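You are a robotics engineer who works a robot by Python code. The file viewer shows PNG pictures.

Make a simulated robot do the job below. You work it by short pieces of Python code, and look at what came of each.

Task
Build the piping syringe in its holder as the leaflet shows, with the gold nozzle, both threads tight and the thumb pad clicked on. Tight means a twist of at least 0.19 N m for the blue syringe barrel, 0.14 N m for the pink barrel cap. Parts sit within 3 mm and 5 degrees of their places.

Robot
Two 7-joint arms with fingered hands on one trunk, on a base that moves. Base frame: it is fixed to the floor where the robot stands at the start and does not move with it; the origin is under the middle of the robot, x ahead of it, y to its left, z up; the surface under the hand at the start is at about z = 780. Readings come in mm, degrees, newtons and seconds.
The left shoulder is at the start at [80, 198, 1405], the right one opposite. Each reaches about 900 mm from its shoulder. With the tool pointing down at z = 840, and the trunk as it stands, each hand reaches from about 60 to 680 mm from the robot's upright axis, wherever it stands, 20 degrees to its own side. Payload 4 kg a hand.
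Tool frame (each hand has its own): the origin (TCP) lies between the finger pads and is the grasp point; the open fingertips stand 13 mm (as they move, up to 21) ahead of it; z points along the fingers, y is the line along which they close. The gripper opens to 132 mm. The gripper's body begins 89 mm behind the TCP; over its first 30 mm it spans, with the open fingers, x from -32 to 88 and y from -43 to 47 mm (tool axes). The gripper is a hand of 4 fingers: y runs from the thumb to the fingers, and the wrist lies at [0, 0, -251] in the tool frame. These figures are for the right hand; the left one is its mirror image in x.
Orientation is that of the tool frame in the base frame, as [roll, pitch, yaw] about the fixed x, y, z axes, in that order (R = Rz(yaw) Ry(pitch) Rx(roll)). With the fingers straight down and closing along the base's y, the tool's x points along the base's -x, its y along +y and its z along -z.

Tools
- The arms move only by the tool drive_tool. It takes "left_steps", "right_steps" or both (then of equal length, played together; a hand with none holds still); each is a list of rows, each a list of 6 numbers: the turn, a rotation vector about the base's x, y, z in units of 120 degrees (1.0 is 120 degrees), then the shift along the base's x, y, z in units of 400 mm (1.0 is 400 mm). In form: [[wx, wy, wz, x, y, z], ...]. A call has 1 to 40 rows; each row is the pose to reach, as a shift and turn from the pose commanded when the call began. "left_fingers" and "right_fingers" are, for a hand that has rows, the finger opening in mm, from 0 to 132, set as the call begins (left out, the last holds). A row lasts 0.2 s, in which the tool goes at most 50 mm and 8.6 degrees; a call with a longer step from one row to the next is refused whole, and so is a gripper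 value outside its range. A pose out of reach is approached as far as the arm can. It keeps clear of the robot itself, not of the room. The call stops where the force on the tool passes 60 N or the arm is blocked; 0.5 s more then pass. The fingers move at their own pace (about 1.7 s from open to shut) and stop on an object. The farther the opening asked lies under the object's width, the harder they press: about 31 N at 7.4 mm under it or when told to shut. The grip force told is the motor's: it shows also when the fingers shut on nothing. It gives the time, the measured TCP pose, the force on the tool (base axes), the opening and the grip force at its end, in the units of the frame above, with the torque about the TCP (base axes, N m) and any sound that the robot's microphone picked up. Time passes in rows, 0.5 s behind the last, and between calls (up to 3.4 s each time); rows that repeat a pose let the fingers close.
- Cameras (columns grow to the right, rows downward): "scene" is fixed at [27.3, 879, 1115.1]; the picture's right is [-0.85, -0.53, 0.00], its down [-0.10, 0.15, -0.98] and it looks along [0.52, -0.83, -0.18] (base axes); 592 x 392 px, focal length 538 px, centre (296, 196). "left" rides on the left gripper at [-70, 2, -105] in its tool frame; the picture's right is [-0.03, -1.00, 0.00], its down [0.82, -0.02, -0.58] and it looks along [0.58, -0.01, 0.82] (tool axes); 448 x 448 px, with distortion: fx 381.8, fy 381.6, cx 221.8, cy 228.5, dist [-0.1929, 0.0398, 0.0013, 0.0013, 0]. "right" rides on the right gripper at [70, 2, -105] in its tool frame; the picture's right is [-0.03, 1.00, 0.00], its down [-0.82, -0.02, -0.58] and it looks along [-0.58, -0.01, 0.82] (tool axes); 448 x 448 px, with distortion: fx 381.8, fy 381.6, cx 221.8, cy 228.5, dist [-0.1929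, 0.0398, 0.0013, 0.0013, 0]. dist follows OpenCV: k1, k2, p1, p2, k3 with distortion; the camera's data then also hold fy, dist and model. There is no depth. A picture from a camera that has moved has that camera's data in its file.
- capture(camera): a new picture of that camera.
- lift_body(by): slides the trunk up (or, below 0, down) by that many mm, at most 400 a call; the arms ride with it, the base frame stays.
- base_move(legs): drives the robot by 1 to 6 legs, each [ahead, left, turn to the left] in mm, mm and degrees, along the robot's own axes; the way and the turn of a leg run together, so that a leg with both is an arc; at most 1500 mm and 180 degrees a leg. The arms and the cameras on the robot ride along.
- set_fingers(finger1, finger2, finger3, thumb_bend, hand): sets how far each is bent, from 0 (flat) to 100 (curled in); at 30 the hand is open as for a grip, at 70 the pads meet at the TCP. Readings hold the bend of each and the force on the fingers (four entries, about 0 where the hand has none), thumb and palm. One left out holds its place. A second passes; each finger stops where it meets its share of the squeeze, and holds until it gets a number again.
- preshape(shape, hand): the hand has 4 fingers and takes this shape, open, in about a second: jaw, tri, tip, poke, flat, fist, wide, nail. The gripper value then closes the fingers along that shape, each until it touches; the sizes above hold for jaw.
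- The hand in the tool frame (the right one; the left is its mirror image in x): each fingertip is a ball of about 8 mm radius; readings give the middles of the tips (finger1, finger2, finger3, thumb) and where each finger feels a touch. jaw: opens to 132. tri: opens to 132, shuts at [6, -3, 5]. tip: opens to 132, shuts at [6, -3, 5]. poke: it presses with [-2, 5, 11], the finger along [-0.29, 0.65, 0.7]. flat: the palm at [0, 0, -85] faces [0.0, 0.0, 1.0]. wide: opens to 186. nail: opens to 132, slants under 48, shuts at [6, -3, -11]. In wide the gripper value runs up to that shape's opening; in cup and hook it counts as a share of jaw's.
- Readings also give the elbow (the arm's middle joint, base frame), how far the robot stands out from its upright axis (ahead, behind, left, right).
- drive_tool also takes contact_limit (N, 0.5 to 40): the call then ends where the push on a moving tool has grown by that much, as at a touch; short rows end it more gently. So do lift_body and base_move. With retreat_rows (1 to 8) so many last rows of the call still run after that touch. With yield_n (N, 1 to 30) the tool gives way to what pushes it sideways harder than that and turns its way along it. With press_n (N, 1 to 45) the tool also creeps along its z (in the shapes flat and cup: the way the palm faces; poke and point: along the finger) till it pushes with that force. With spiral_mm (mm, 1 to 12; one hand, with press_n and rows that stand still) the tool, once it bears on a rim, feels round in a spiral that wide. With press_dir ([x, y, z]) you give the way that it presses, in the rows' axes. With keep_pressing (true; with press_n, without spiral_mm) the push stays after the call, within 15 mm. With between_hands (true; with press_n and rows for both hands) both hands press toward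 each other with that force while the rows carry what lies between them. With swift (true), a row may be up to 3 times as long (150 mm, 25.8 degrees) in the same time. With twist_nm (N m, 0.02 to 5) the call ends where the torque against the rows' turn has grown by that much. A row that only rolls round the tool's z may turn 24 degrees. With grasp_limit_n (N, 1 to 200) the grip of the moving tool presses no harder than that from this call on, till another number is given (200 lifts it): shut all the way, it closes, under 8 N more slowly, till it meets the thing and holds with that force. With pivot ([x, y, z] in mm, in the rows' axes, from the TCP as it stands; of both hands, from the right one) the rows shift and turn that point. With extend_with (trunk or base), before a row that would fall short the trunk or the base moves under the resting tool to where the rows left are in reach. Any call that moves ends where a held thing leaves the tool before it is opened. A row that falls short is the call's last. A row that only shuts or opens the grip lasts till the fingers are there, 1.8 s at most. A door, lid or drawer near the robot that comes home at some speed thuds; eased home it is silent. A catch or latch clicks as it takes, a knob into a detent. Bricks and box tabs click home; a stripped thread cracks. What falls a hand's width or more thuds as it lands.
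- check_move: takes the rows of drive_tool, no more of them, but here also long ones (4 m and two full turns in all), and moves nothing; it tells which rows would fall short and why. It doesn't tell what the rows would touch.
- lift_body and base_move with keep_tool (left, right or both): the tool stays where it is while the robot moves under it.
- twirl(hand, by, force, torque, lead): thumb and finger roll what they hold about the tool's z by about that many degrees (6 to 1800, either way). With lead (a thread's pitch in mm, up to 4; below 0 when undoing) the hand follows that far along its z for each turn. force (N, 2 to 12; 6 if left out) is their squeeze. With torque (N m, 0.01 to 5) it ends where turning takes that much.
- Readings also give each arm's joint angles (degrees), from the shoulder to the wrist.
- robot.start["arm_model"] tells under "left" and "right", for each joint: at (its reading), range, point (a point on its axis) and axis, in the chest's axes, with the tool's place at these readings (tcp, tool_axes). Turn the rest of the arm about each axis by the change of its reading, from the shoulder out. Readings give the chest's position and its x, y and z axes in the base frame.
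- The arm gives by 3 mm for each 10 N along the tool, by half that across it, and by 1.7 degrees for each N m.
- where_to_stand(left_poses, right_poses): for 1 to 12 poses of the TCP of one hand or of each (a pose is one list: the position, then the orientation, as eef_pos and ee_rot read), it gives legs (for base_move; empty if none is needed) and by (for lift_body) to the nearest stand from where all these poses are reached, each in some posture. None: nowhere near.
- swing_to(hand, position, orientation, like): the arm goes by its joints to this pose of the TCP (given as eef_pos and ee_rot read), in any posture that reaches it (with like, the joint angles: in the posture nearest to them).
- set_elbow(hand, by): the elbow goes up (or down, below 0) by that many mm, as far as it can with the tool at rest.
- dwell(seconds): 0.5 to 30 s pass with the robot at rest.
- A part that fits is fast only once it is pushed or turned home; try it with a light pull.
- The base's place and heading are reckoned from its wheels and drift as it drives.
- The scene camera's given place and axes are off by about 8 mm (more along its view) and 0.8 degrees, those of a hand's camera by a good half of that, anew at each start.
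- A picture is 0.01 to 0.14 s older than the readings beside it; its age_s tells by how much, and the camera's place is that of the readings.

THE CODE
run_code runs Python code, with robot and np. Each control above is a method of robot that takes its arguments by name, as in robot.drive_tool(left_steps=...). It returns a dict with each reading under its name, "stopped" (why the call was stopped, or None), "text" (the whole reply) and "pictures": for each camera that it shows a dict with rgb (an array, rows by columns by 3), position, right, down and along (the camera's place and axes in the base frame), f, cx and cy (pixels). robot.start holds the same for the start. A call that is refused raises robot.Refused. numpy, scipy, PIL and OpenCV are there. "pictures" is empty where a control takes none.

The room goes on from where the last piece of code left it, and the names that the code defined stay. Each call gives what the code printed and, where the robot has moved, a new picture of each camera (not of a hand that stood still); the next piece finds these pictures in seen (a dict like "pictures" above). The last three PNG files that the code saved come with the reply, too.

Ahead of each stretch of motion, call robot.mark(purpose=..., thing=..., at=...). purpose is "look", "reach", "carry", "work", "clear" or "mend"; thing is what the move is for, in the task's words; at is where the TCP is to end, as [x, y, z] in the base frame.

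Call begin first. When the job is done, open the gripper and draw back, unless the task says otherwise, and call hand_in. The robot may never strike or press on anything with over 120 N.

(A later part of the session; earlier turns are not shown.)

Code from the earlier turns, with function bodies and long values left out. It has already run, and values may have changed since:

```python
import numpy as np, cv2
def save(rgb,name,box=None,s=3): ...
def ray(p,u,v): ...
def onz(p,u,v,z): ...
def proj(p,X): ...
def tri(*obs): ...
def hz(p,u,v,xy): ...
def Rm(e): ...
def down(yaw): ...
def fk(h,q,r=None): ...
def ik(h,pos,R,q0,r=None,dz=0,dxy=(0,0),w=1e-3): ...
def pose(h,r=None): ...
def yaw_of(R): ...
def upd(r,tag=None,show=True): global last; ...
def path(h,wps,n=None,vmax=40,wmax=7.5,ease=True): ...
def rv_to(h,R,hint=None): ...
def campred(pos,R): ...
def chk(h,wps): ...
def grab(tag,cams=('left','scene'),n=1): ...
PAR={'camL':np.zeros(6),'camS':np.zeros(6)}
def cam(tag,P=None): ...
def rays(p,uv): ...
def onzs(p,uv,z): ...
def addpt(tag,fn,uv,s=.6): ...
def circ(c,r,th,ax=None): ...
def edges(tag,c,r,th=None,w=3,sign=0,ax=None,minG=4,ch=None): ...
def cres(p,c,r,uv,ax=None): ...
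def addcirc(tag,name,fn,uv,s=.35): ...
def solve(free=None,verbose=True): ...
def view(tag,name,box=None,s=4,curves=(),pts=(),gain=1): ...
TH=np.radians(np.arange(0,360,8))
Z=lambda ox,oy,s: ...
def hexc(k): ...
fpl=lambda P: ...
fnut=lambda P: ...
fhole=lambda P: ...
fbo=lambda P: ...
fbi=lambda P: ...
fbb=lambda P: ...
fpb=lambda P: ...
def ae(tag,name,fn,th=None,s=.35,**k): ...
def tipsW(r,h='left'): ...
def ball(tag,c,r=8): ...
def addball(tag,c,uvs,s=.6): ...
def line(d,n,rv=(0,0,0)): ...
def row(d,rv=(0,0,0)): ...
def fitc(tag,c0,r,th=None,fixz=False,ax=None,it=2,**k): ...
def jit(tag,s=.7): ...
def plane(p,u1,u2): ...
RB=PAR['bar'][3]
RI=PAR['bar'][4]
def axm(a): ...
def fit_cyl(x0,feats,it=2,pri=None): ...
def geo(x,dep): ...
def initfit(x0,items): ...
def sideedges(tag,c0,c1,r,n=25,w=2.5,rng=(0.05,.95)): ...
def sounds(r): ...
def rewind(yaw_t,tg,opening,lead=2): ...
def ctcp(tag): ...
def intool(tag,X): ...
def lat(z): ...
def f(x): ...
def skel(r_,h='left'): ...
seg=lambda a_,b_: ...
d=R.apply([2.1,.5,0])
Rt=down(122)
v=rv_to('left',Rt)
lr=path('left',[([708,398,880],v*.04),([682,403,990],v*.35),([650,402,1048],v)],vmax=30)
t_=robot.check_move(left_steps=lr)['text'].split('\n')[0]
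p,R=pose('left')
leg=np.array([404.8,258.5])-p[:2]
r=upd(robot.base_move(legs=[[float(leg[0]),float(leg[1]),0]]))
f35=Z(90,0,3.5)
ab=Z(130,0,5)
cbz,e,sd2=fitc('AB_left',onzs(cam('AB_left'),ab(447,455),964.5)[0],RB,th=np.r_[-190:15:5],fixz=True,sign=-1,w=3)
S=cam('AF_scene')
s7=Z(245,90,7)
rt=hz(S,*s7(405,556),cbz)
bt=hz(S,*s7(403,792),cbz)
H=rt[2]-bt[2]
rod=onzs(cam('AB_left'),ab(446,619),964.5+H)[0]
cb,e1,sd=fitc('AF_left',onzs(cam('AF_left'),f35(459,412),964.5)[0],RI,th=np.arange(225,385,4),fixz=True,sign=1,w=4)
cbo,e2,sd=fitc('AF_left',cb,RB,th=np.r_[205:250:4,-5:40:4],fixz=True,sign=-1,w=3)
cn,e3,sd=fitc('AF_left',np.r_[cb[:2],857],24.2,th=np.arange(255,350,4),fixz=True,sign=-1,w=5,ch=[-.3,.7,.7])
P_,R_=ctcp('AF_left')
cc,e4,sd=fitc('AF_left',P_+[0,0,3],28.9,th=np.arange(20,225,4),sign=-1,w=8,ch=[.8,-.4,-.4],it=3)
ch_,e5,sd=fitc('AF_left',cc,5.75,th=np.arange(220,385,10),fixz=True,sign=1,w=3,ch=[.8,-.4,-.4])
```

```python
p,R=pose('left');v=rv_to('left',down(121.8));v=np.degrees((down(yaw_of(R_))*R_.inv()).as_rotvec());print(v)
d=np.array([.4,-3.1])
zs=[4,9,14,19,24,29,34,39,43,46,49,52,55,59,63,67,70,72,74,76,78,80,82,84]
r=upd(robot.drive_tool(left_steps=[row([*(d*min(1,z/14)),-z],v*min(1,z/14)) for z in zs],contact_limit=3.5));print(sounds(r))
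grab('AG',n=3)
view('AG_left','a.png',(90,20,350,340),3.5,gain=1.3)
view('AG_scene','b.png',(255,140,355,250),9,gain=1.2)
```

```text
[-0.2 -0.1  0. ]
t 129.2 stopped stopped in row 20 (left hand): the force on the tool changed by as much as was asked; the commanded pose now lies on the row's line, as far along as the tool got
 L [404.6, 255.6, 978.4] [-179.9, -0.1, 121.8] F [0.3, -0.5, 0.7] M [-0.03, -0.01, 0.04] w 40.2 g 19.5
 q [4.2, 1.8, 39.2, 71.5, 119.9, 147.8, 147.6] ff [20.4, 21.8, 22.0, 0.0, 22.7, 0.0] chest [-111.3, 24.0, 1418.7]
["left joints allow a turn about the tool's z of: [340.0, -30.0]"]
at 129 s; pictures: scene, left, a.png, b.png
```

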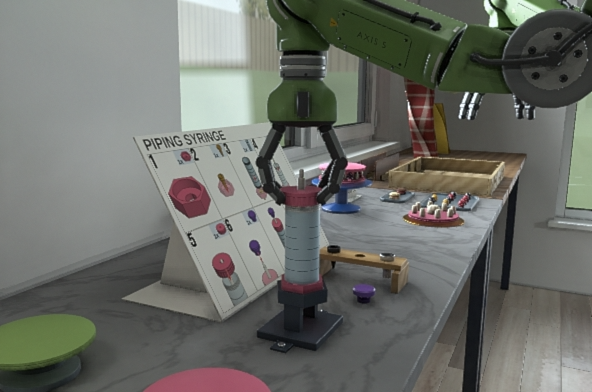

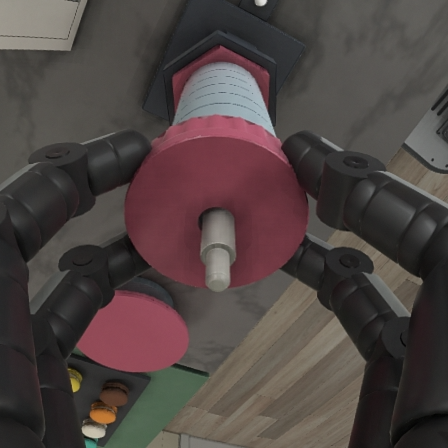

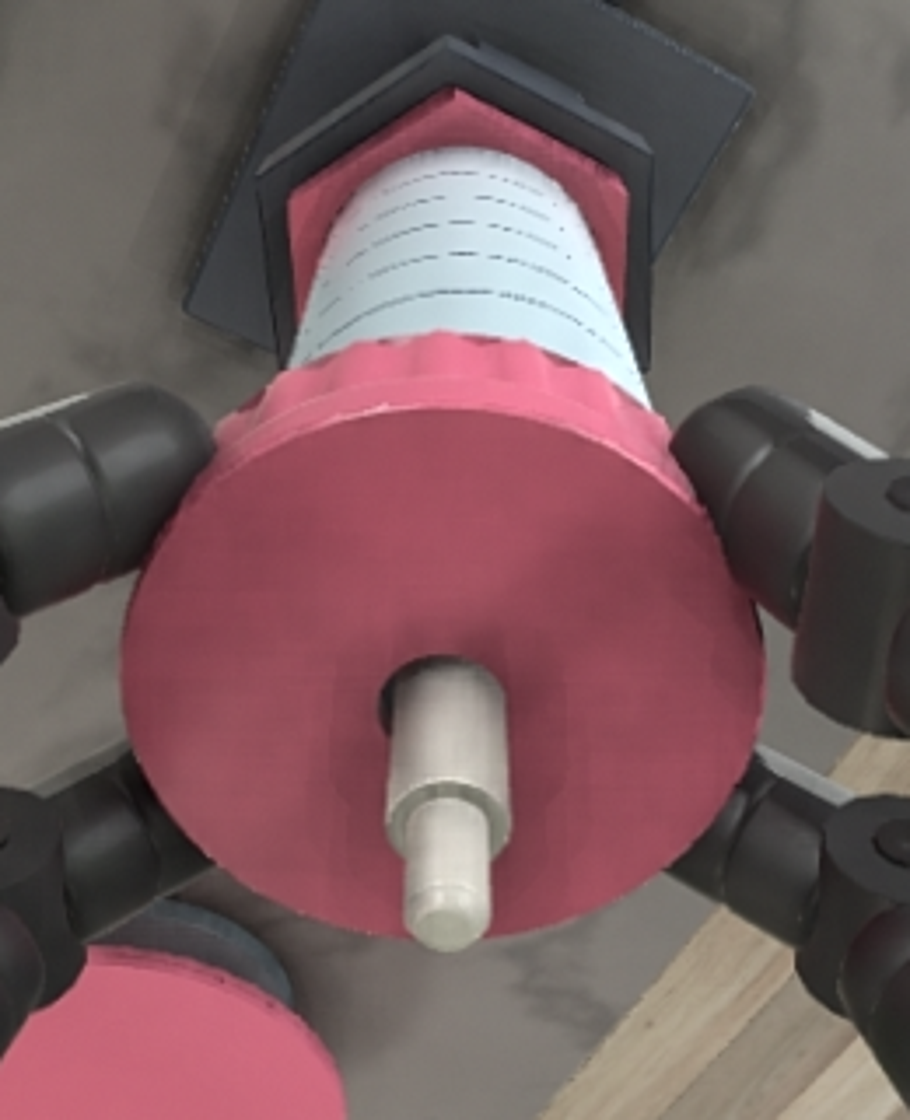

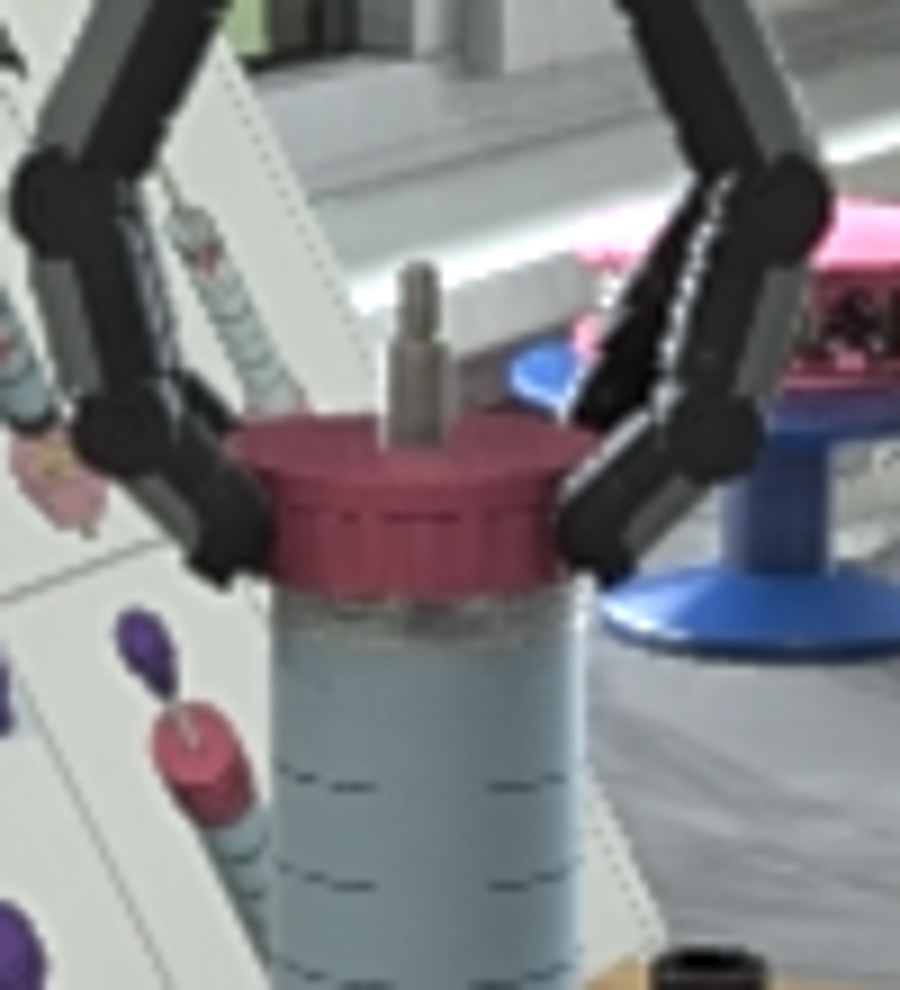

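```python
def measure_cap(tag):
    P_,R_=ctcp(tag+'_left');yw=yaw_of(R_)
    cc,e4,sd=fitc(tag+'_left',P_+R_.apply([.2,1.3,-3.9]),28.9,th=np.r_[-100:-25:4,25:100:4]+yw,sign=-1,w=3,ch=[.8,-.4,-.4],it=2,fixz=True)
    cn,e3,sd2=fitc(tag+'_left',np.r_[cc[:2],857],24.2,th=np.arange(135,228,4)+yw,fixz=True,sign=-1,w=6,ch=[-.3,.7,.7],it=3)
    print('tcp',P_,'cap',cc,round(sd,2),'barrel foot',cn,round(sd2,2),'offset',cn[:2]-cc[:2],'tool',R_.inv().apply(np.r_[cn[:2]-cc[:2],0]),'tilt',R_.as_matrix()[:,2]*57.3)
    return cc,cn,[e4,e3]
cc,cn,ee=measure_cap('AG')
o,u=sideedges('AG_left',np.r_[cn[:2],885],np.r_[cn[:2],935],23.9,n=6,w=5);print(o,u)
g35=Z(90,20,3.5)
print('rod top',onzs(cam('AG_left'),g35(447,918),1010.6),'shoulder',onzs(cam('AG_left'),g35(448,830),998.8))
view('AG_left','a.png',(110,30,330,300),4,[circ(np.r_[cn[:2],z_],23.9,TH) for z_ in (857,900,940)],ee,gain=1.3)
```

```text
tcp [403.2 254.5 979.6] cap [404.  255.6 983.5] 0.15 barrel foot [401.8 254.4 857. ] 0.21 offset [-2.2 -1.1] tool [ 0.2 -2.5  0. ] tilt [ -0.3  -0.  -57.3]
[[887.5  -1.5   1.8]
 [896.5  -1.5   2.6]
 [905.5  -1.4   2.3]
 [914.5  -1.7   2.4]
 [923.5  -2.2   1.3]
 [932.5  -2.1  -0. ]] [ 0.8  0.6 -0. ]
rod top [[ 403.8  255.2 1010.6]] shoulder [[402.9 256.4 998.8]]
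at 129 s; pictures: a.png
```

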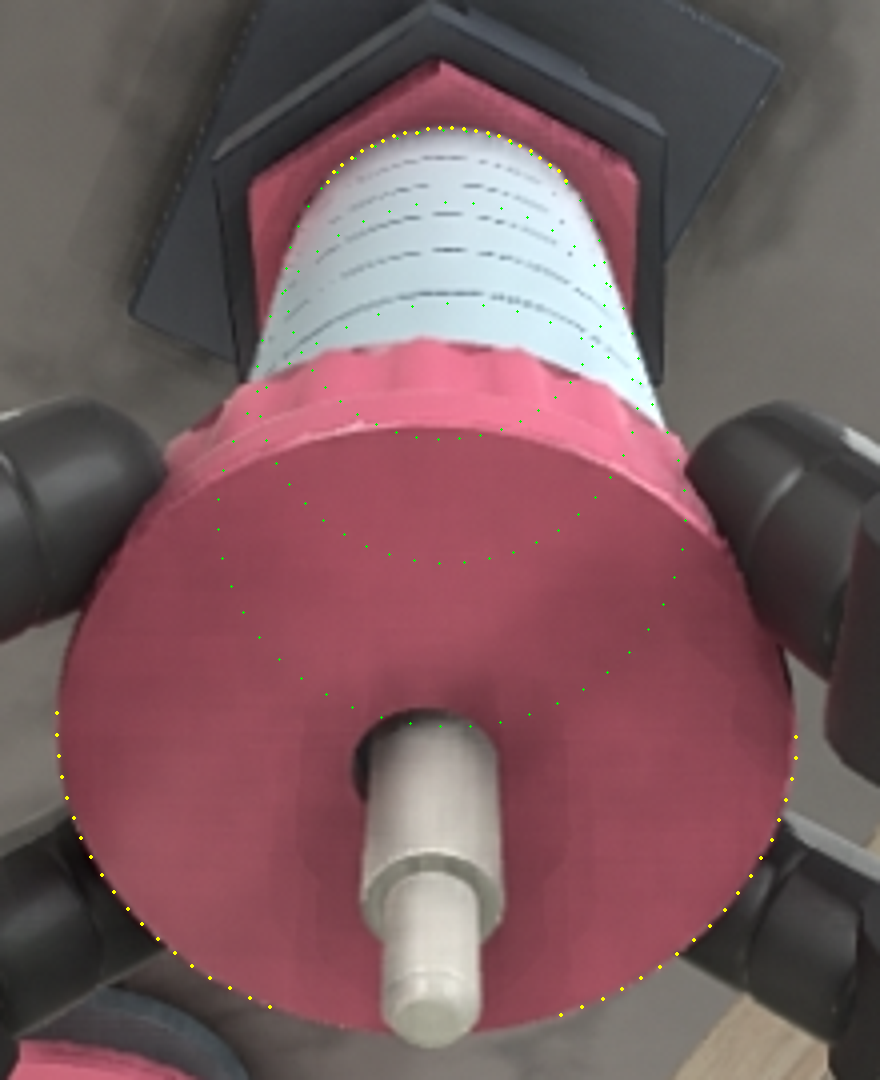

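```python
d=np.array([-2.1,-1.05])
r=upd(robot.drive_tool(left_steps=[row([*(d*.4),1]),row([*d,1]),row([*d,.5])]+[row([*d,-z]) for z in (1,2,3,4,5,6,7,8,9,10)],contact_limit=5));print(sounds(r))
grab('AH',n=3)
cc,cn,ee=measure_cap('AH')
view('AH_scene','b.png',(255,140,355,250),9,gain=1.2)
view('AH_left','a.png',(110,30,330,300),4,[],ee,gain=1.3)
```

```text
t 132.2 stopped stopped in row 12 (left hand): the force on the tool changed by as much as was asked; the commanded pose now lies on the row's line, as far along as the tool got
 L [401.4, 255.6, 973.2] [180.0, -0.1, 121.8] F [0.6, 0.5, 2.0] M [-0.04, -0.03, -0.01] w 40.2 g 20.1
 q [4.2, 1.7, 38.0, 72.5, 120.9, 146.5, 148.7] ff [20.4, 21.6, 21.4, 0.0, 21.9, 0.0] chest [-111.6, 24.0, 1418.7]
["left joints allow a turn about the tool's z of: [340.0, -30.0]"]
tcp [401.7 253.5 974.4] cap [402.5 254.6 978.3] 0.2 barrel foot [402.6 254.2 857. ] 0.28 offset [ 0.1 -0.4] tool [-0.4 -0.1 -0. ] tilt [ -0.1   0.1 -57.3]
at 132 s; pictures: scene, left, b.png, a.png
```

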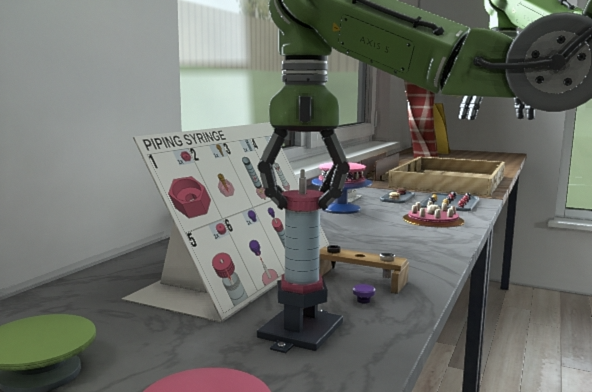

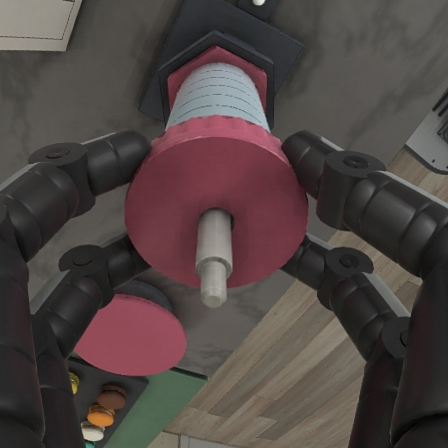

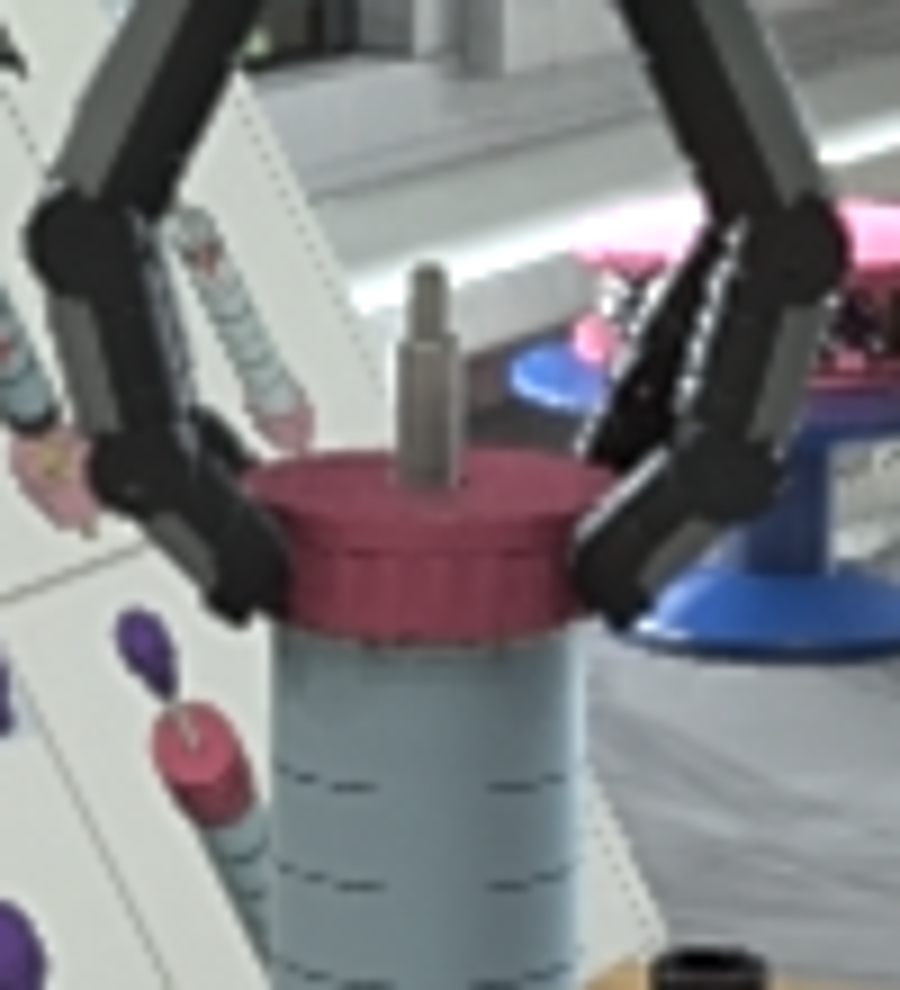

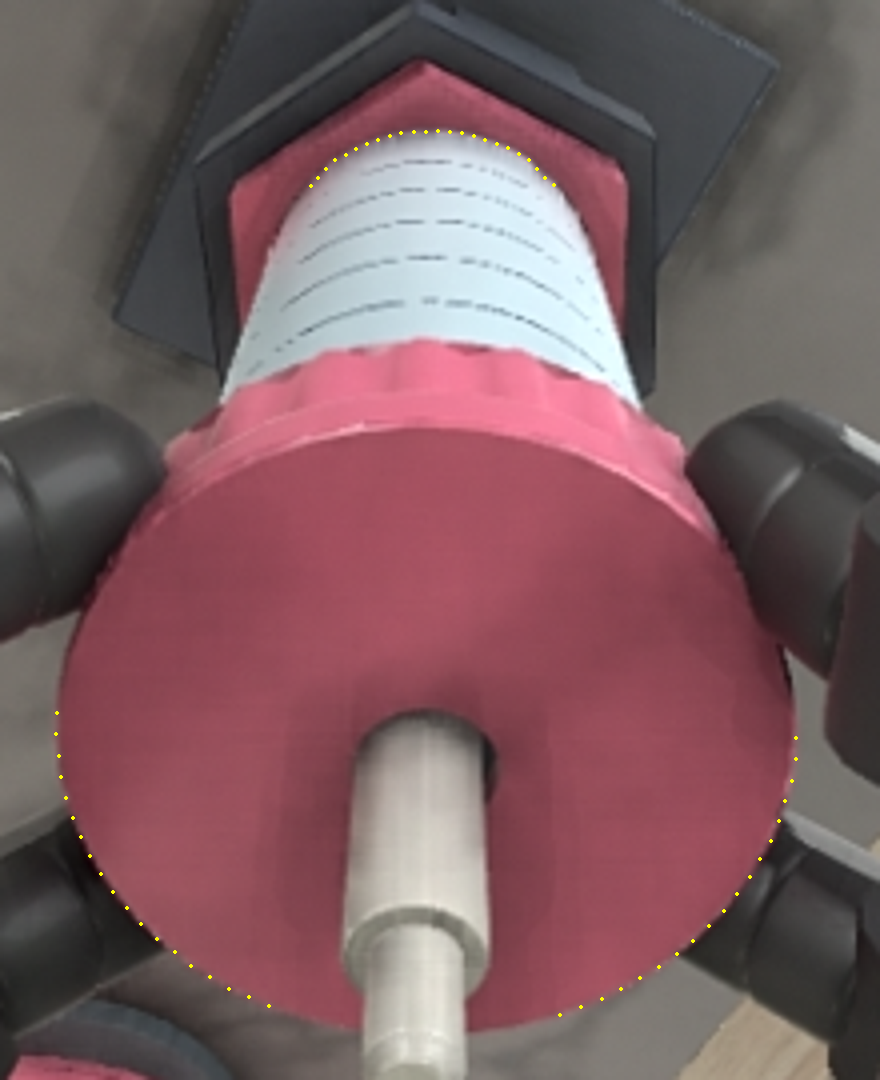

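```python
robot.mark(purpose='work',thing='pink barrel cap',at=[401.5,255,967])
p,R=pose('left');piv=R.apply([0,1.2,0])
rows=[row([0,0,0],[0,0,-7.6*(i+1)]) for i in range(40)]
r=upd(robot.drive_tool(left_steps=rows,pivot=list(map(float,piv)),press_n=5,twist_nm=0.11));print(sounds(r))
grab('AI',n=2)
cc,cn,ee=measure_cap('AI')
view('AI_scene','b.png',(255,140,355,320),6,gain=1.2)
```

```text
t 140.7 stopped None
 L [402.4, 254.1, 970.2] [179.9, 0.0, 178.0] F [-1.2, 1.2, 4.3] M [-0.02, 0.03, 0.03] w 40.2 g 20.1
 q [4.1, -12.9, 77.3, 33.9, 138.2, 121.4, -137.9] ff [20.9, 21.9, 21.6, 0.1, 21.9, 0.0] chest [-113.0, 24.0, 1418.3]
["left joints allow a turn about the tool's z of: [40.0, -330.0]"]
tcp [402.4 254.3 970.4] cap [401.7 255.6 974.3] 0.35 barrel foot [402.2 255.5 857. ] 0.8 offset [ 0.5 -0.1] tool [-0.5 -0.1 -0. ] tilt [ -0.    0.  -57.3]
at 141 s; pictures: scene, left, b.png
```

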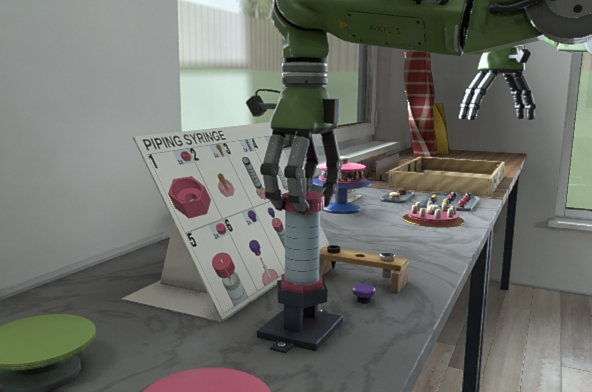

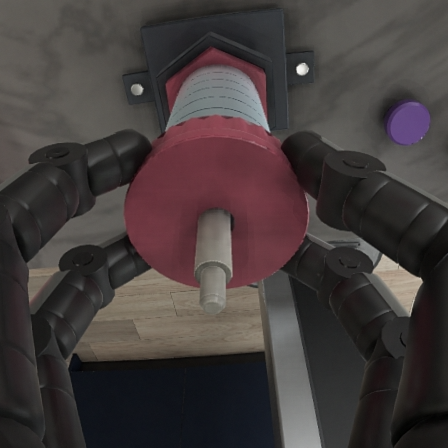

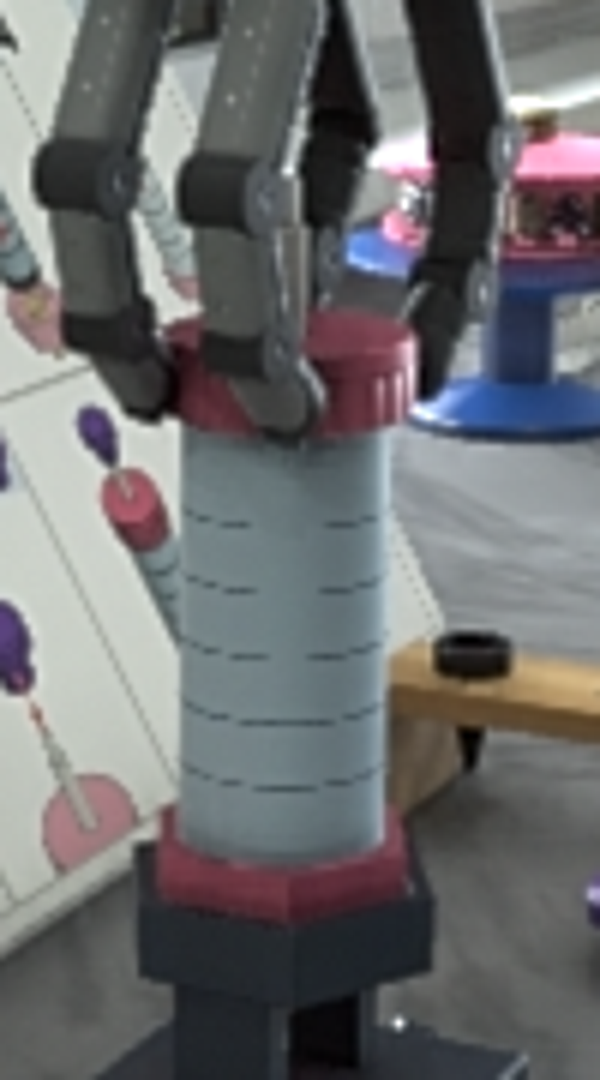

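```python
p,R=pose('left')
tg=p+R.apply([0,1.2,0])-down(122).apply([0,1.0,0])+[0,0,1.5]
rows=rewind(122,tg,66)
t_=robot.check_move(left_steps=rows)['text'].split('\n')[0];print(len(rows),t_);assert 'every row' in t_
r=upd(robot.drive_tool(left_steps=rows,left_fingers=66))
grab('AJ',n=2)
P_,R_=ctcp('AJ_left')
cc,e,sd=fitc('AJ_left',np.r_[P_[:2],974.3],28.9,th=np.r_[-100:-25:4,25:100:4]+122,sign=-1,w=9,ch=[.8,-.4,-.4],it=2);cc,e,sd=fitc('AJ_left',cc,28.9,th=np.r_[-100:-25:4,25:100:4]+122,sign=-1,w=3,ch=[.8,-.4,-.4],it=2)
print(cc,sd,intool('AJ_left',cc));view('AJ_left','a.png',(80,30,360,330),3.5,[circ(cc,28.9,TH)],[e],gain=1.3)
```

```text
17 every row is in reach
t 145.6 stopped None
 L [401.1, 255.2, 971.2] [-179.8, 0.4, 122.3] F [0.5, 0.0, -0.5] M [0.02, 0.01, 0.02] w 66.1 g 0.2
 q [4.5, 5.2, 29.8, 78.3, 119.1, 149.4, 146.6] ff [0.1, 0.0, 0.1, 0.1, 0.0, 0.0] chest [-112.9, 24.8, 1419.6]
[403.3 255.3 975. ] 0.18547488145135002 [-0.4  1.4 -4.5]
at 146 s; pictures: scene, left, a.png
```

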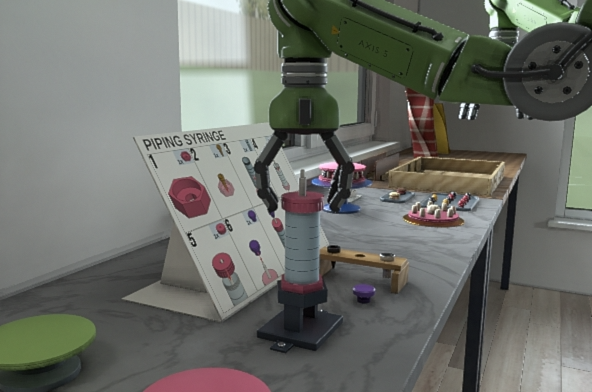

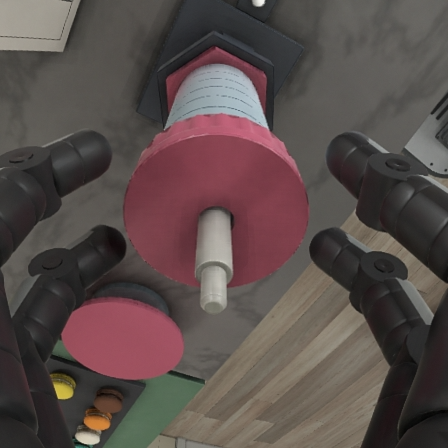

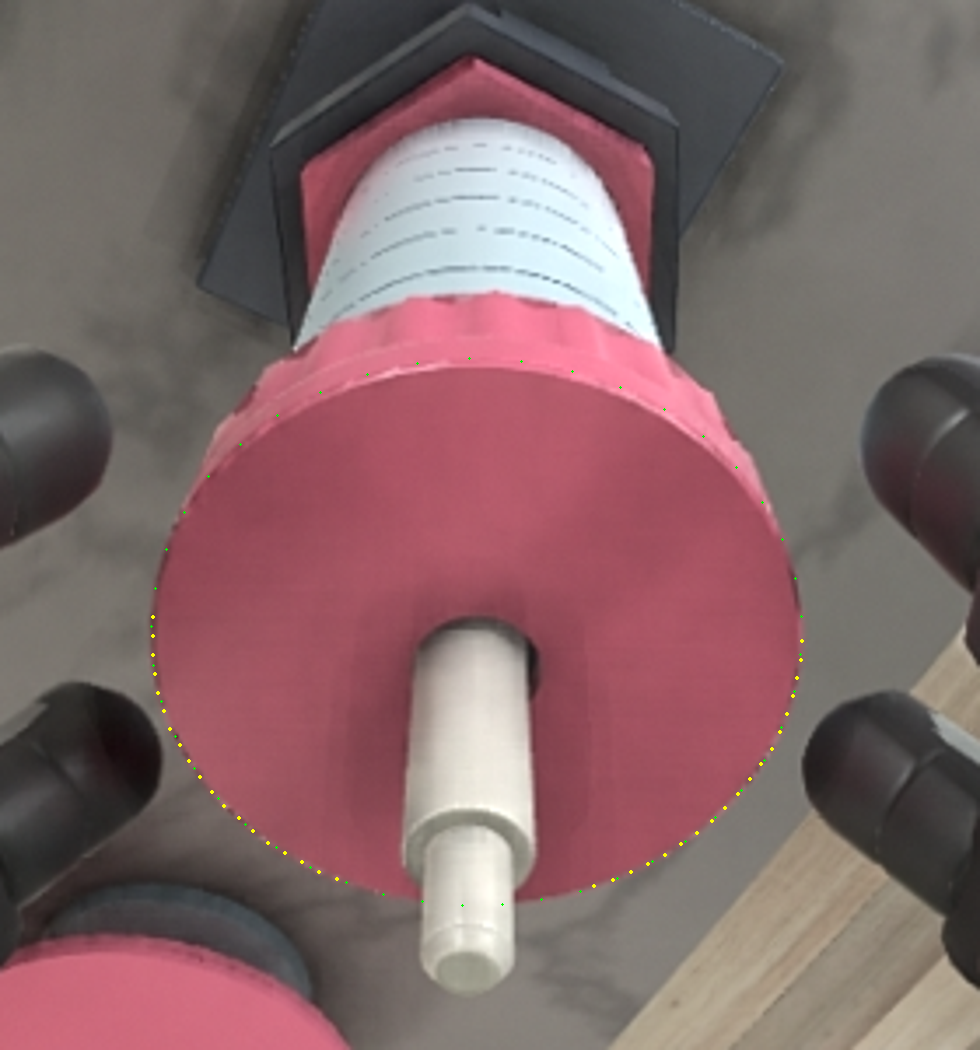

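```python
r=upd(robot.drive_tool(left_steps=[row([0,0,0])],left_fingers=0,grasp_limit_n=15),show=False)
def turn(step,n,tw=0.1,pn=4):
    p,R=pose('left');piv=R.apply([-.1,1.2,0])
    r=upd(robot.drive_tool(left_steps=[row([0,0,0],[0,0,-step*(i+1)]) for i in range(n)],pivot=list(map(float,piv)),press_n=pn,twist_nm=tw));print(sounds(r));return r
r=turn(5.2,40)
if not r['stopped']: r=turn(5.0,20)
grab('AK',n=2)
cc,cn,ee=measure_cap('AK')
view('AK_scene','b.png',(255,140,355,320),6,gain=1.2)
```

```text
t 155.7 stopped None
 L [403.1, 254.9, 968.1] [179.8, 0.2, -86.3] F [-2.0, -1.2, 4.7] M [0.01, 0.03, 0.0] w 42.3 g 15.1
 q [4.1, -6.8, 59.0, 52.3, 131.4, 132.1, -48.9] ff [14.3, 16.6, 12.6, 0.0, 15.6, 0.0] chest [-113.8, 25.0, 1419.5]
["left joints allow a turn about the tool's z of: [130.0, -240.0]"]
t 160.2 stopped None
 L [402.8, 255.1, 966.3] [179.9, -0.1, 174.0] F [-1.0, -0.3, 4.2] M [0.01, -0.01, 0.03] w 42.3 g 14.6
 q [4.2, -11.7, 71.8, 39.7, 136.8, 123.9, -143.3] ff [14.2, 16.3, 13.1, 0.1, 16.1, 0.0] chest [-113.5, 25.3, 1419.5]
["left joints allow a turn about the tool's z of: [30.0, -340.0]"]
tcp [402.1 254.  966.7] cap [400.4 255.3 970.6] 0.89 barrel foot [402.6 255.  857. ] 0.75 offset [ 2.2 -0.4] tool [-2.2 -0.2 -0. ] tilt [ -0.   -0.  -57.3]
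at 160 s; pictures: scene, left, b.png
```

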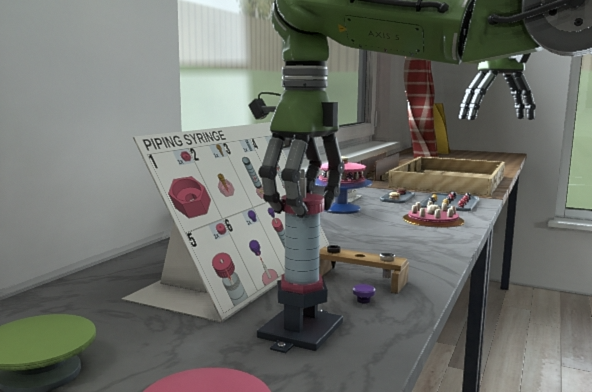

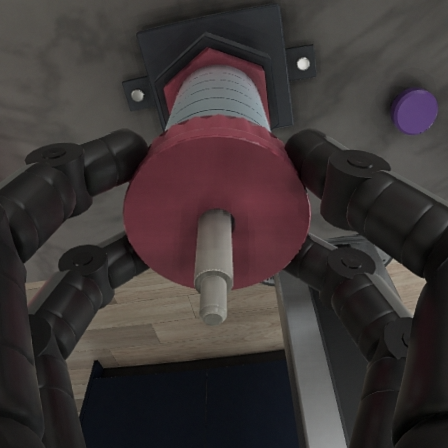

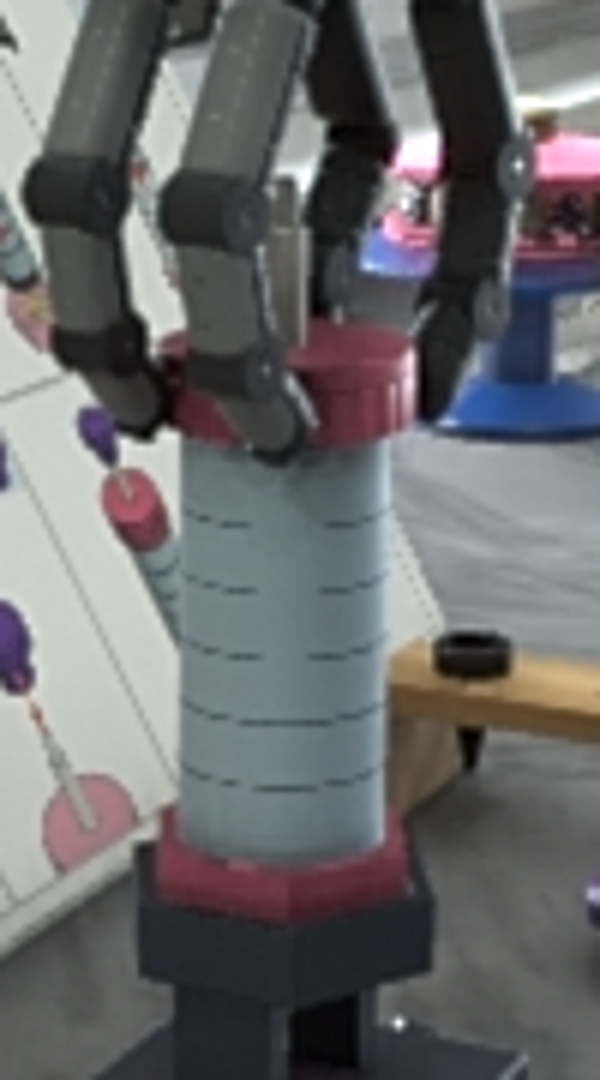

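```python
p,R=pose('left')
tg=p+R.apply([0,1.2,0])-down(122).apply([0,1.0,0])+[0,0,2.8]
rows=rewind(122,tg,66)
r=upd(robot.drive_tool(left_steps=rows,left_fingers=66))
grab('AL',n=2)
P_,R_=ctcp('AL_left')
cc,e,sd=fitc('AL_left',np.r_[P_[:2],972.3],28.9,th=np.r_[-100:-25:4,25:100:4]+122,sign=-1,w=9,ch=[.8,-.4,-.4],it=2);cc,e,sd=fitc('AL_left',cc,28.9,th=np.r_[-100:-25:4,25:100:4]+122,sign=-1,w=3,ch=[.8,-.4,-.4],it=2)
it_=intool('AL_left',cc);print(cc,sd,it_)
assert np.linalg.norm(it_[:2]-[0,1])<1.8 and -7<it_[2]<-1
r=upd(robot.drive_tool(left_steps=[row([0,0,0])],left_fingers=0,grasp_limit_n=15),show=False)
r=turn(4.5,40,pn=3)
grab('AM',n=2)
view('AM_scene','b.png',(255,140,355,320),6,gain=1.2)
```

```text
t 165.0 stopped None
 L [401.1, 254.7, 967.9] [-179.6, 0.0, 122.2] F [0.3, 0.2, -0.4] M [0.02, 0.01, -0.04] w 66.4 g 0.0
 q [4.4, 8.5, 22.6, 82.8, 117.0, 151.7, 144.6] ff [0.0, 0.0, 0.0, 0.1, 0.0, 0.0] chest [-111.6, 25.3, 1419.3]
[403.8 255.7 971.8] 0.1347180310939659 [-0.5  2.  -5.3]
t 171.5 stopped stopped in row 22 (left hand): the torque grew by the amount asked; the commanded pose is now the measured one
 L [402.3, 256.6, 967.1] [-179.4, 0.1, 28.4] F [1.1, -1.9, 0.7] M [-0.01, -0.02, -0.01] w 42.6 g 15.5
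 q [4.2, 2.1, 36.7, 72.2, 122.2, 144.5, 56.6] ff [13.5, 13.2, 12.5, 0.0, 12.1, 0.0] chest [-111.3, 25.3, 1419.2]
["left joints allow a turn about the tool's z of: [250.0, -120.0]"]
at 171 s; pictures: scene, left, b.png
```

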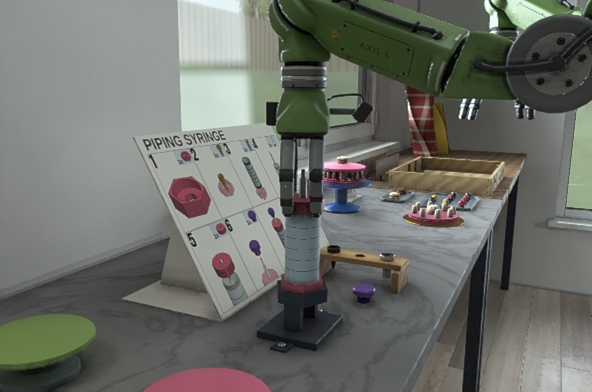

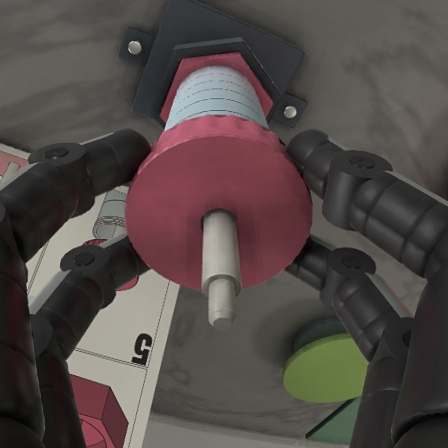

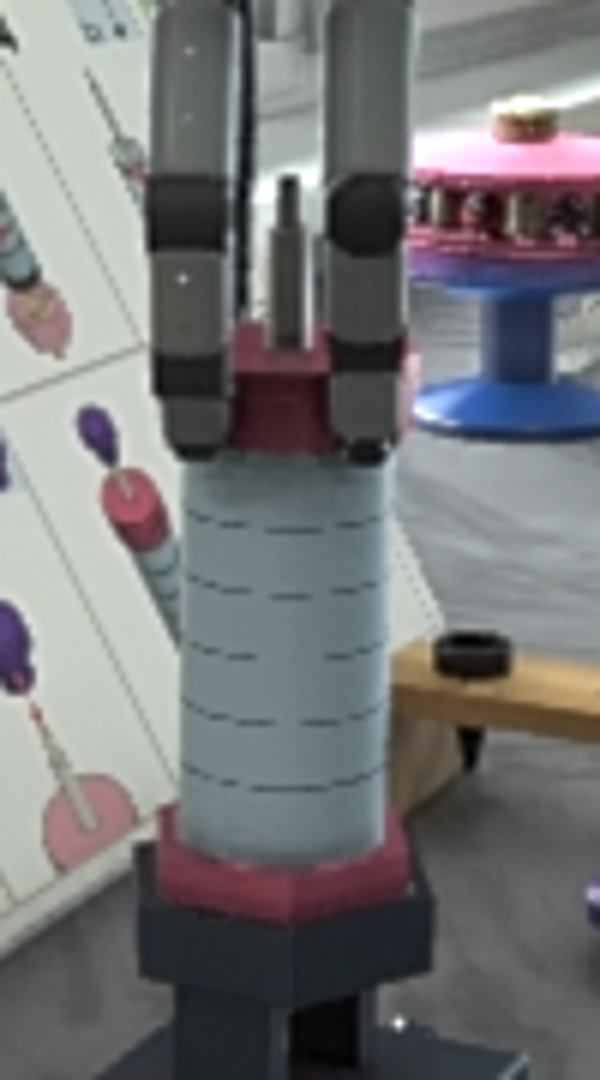

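```python
p,R=pose('left');piv=R.apply([-.1,1.0,0])
for k,st_ in enumerate((3.6,2.2,1.5,1.5,1.5,1.5)):
    r=upd(robot.drive_tool(left_steps=[row([0,0,0],[0,0,-st_*f]) for f in (.33,.66,1)],pivot=list(map(float,piv)),twist_nm=0.25));print(sounds(r))
    if r['left_moment'][2]>=0.205 or r['stopped']: break
r=upd(robot.dwell(seconds=0.5));print(sounds(r))
```

```text
t 172.6 stopped None
 L [402.3, 256.6, 967.1] [-179.4, 0.1, 25.1] F [0.6, -0.5, 1.9] M [-0.03, -0.02, 0.13] w 42.5 g 15.3
 q [4.2, 1.9, 37.1, 71.8, 122.4, 144.1, 53.6] ff [13.3, 14.4, 12.5, 0.1, 12.7, 0.0] chest [-111.5, 24.8, 1419.3]
["left joints allow a turn about the tool's z of: [240.0, -130.0]"]
t 173.7 stopped None
 L [402.5, 256.5, 967.0] [-179.4, 0.1, 23.0] F [0.9, -1.7, 1.4] M [-0.05, -0.05, 0.17] w 42.5 g 15.1
 q [4.2, 1.8, 37.4, 71.5, 122.6, 143.9, 51.7] ff [13.6, 15.0, 12.6, 0.0, 13.2, 0.0] chest [-111.5, 24.8, 1419.3]
["left joints allow a turn about the tool's z of: [240.0, -130.0]"]
t 174.8 stopped None
 L [402.3, 256.5, 967.0] [-179.4, 0.1, 21.2] F [1.9, -1.5, 2.1] M [-0.03, -0.06, 0.23] w 42.5 g 14.7
 q [4.2, 1.5, 37.7, 71.5, 122.7, 143.8, 50.0] ff [13.6, 15.2, 12.6, 0.0, 13.1, 0.1] chest [-112.3, 23.5, 1420.3]
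["left joints allow a turn about the tool's z of: [240.0, -130.0]"]
t 175.3 stopped None
 L [402.2, 256.5, 967.1] [-179.4, 0.1, 21.2] F [2.8, -1.3, 2.2] M [-0.04, -0.04, 0.19] w 42.5 g 14.9
 q [4.2, 1.5, 37.7, 71.5, 122.7, 143.8, 50.0] ff [13.3, 15.1, 12.6, 0.1, 13.2, 0.1] chest [-112.4, 23.6, 1420.3]
['left_mean force: [1.68, -1.05, 1.45]', 'right_mean force: [0.01, -0.01, -0.33]']
at 175 s; pictures: scene, left
```

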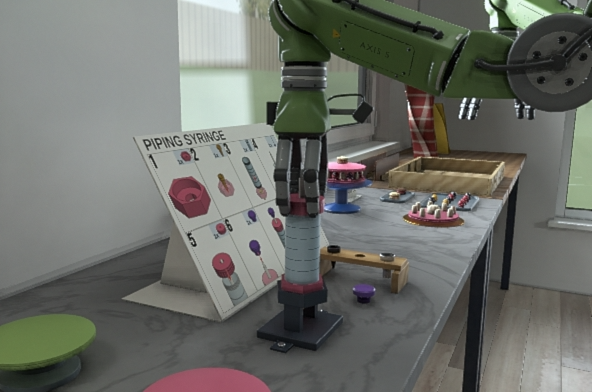

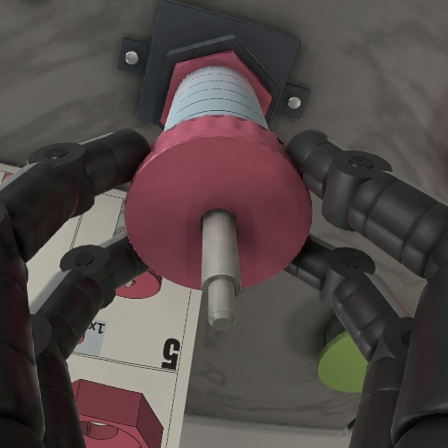

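```python
robot.mark(purpose='clear',thing='pink barrel cap',at=[402,256,1034])
r=upd(robot.drive_tool(left_steps=[row([0,0,z]) for z in (0,0,4,16,36,56,67)],left_fingers=64))
grab('AN',n=3)
robot.mark(purpose='reach',thing='thumb pad',at=[371.2,107,801])
Rt=down(75);v=rv_to('left',Rt)
lr=path('left',[([388,180,1026],v*.3),([373,115,935],v*.8),([371.2,107,836],v)],vmax=30)
t_=robot.check_move(left_steps=lr)['text'].split('\n')[0];print(len(lr),t_);assert 'every row' in t_
r=upd(robot.drive_tool(left_steps=lr,left_fingers=44))
grab('AO',n=3)
view('AN_left','b.png',(130,20,310,220),5,gain=1.3)
view('AO_left','a.png',(80,30,360,330),3.5,[circ([371.2,107,801.5],18.6,TH)],gain=1.4)
view('AO_scene','c.png',(255,150,425,330),6,gain=1.3)
```

```text
t 178.3 stopped None
 L [401.4, 256.9, 1032.9] [-179.3, 0.1, 20.9] F [0.5, 0.1, 0.2] M [-0.01, -0.01, -0.02] w 63.8 g 0.0
 q [4.1, -2.5, 55.8, 63.5, 109.1, 159.7, 36.2] ff [0.0, 0.0, 0.0, 0.0, 0.0, 0.0] chest [-112.5, 24.0, 1420.3]
12 every row is in reach
t 181.9 stopped None
 L [371.3, 107.0, 835.3] [179.8, 0.2, 74.7] F [-0.1, 0.0, -0.3] M [0.0, -0.01, -0.01] w 43.9 g 0.0
 q [-15.8, 14.1, -1.4, 81.8, 141.8, 115.5, 142.1] ff [0.1, 0.0, 0.0, 0.0, 0.1, 0.0] chest [-112.6, 23.4, 1420.3]
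at 182 s; pictures: scene, left, b.png, a.png, c.png
```

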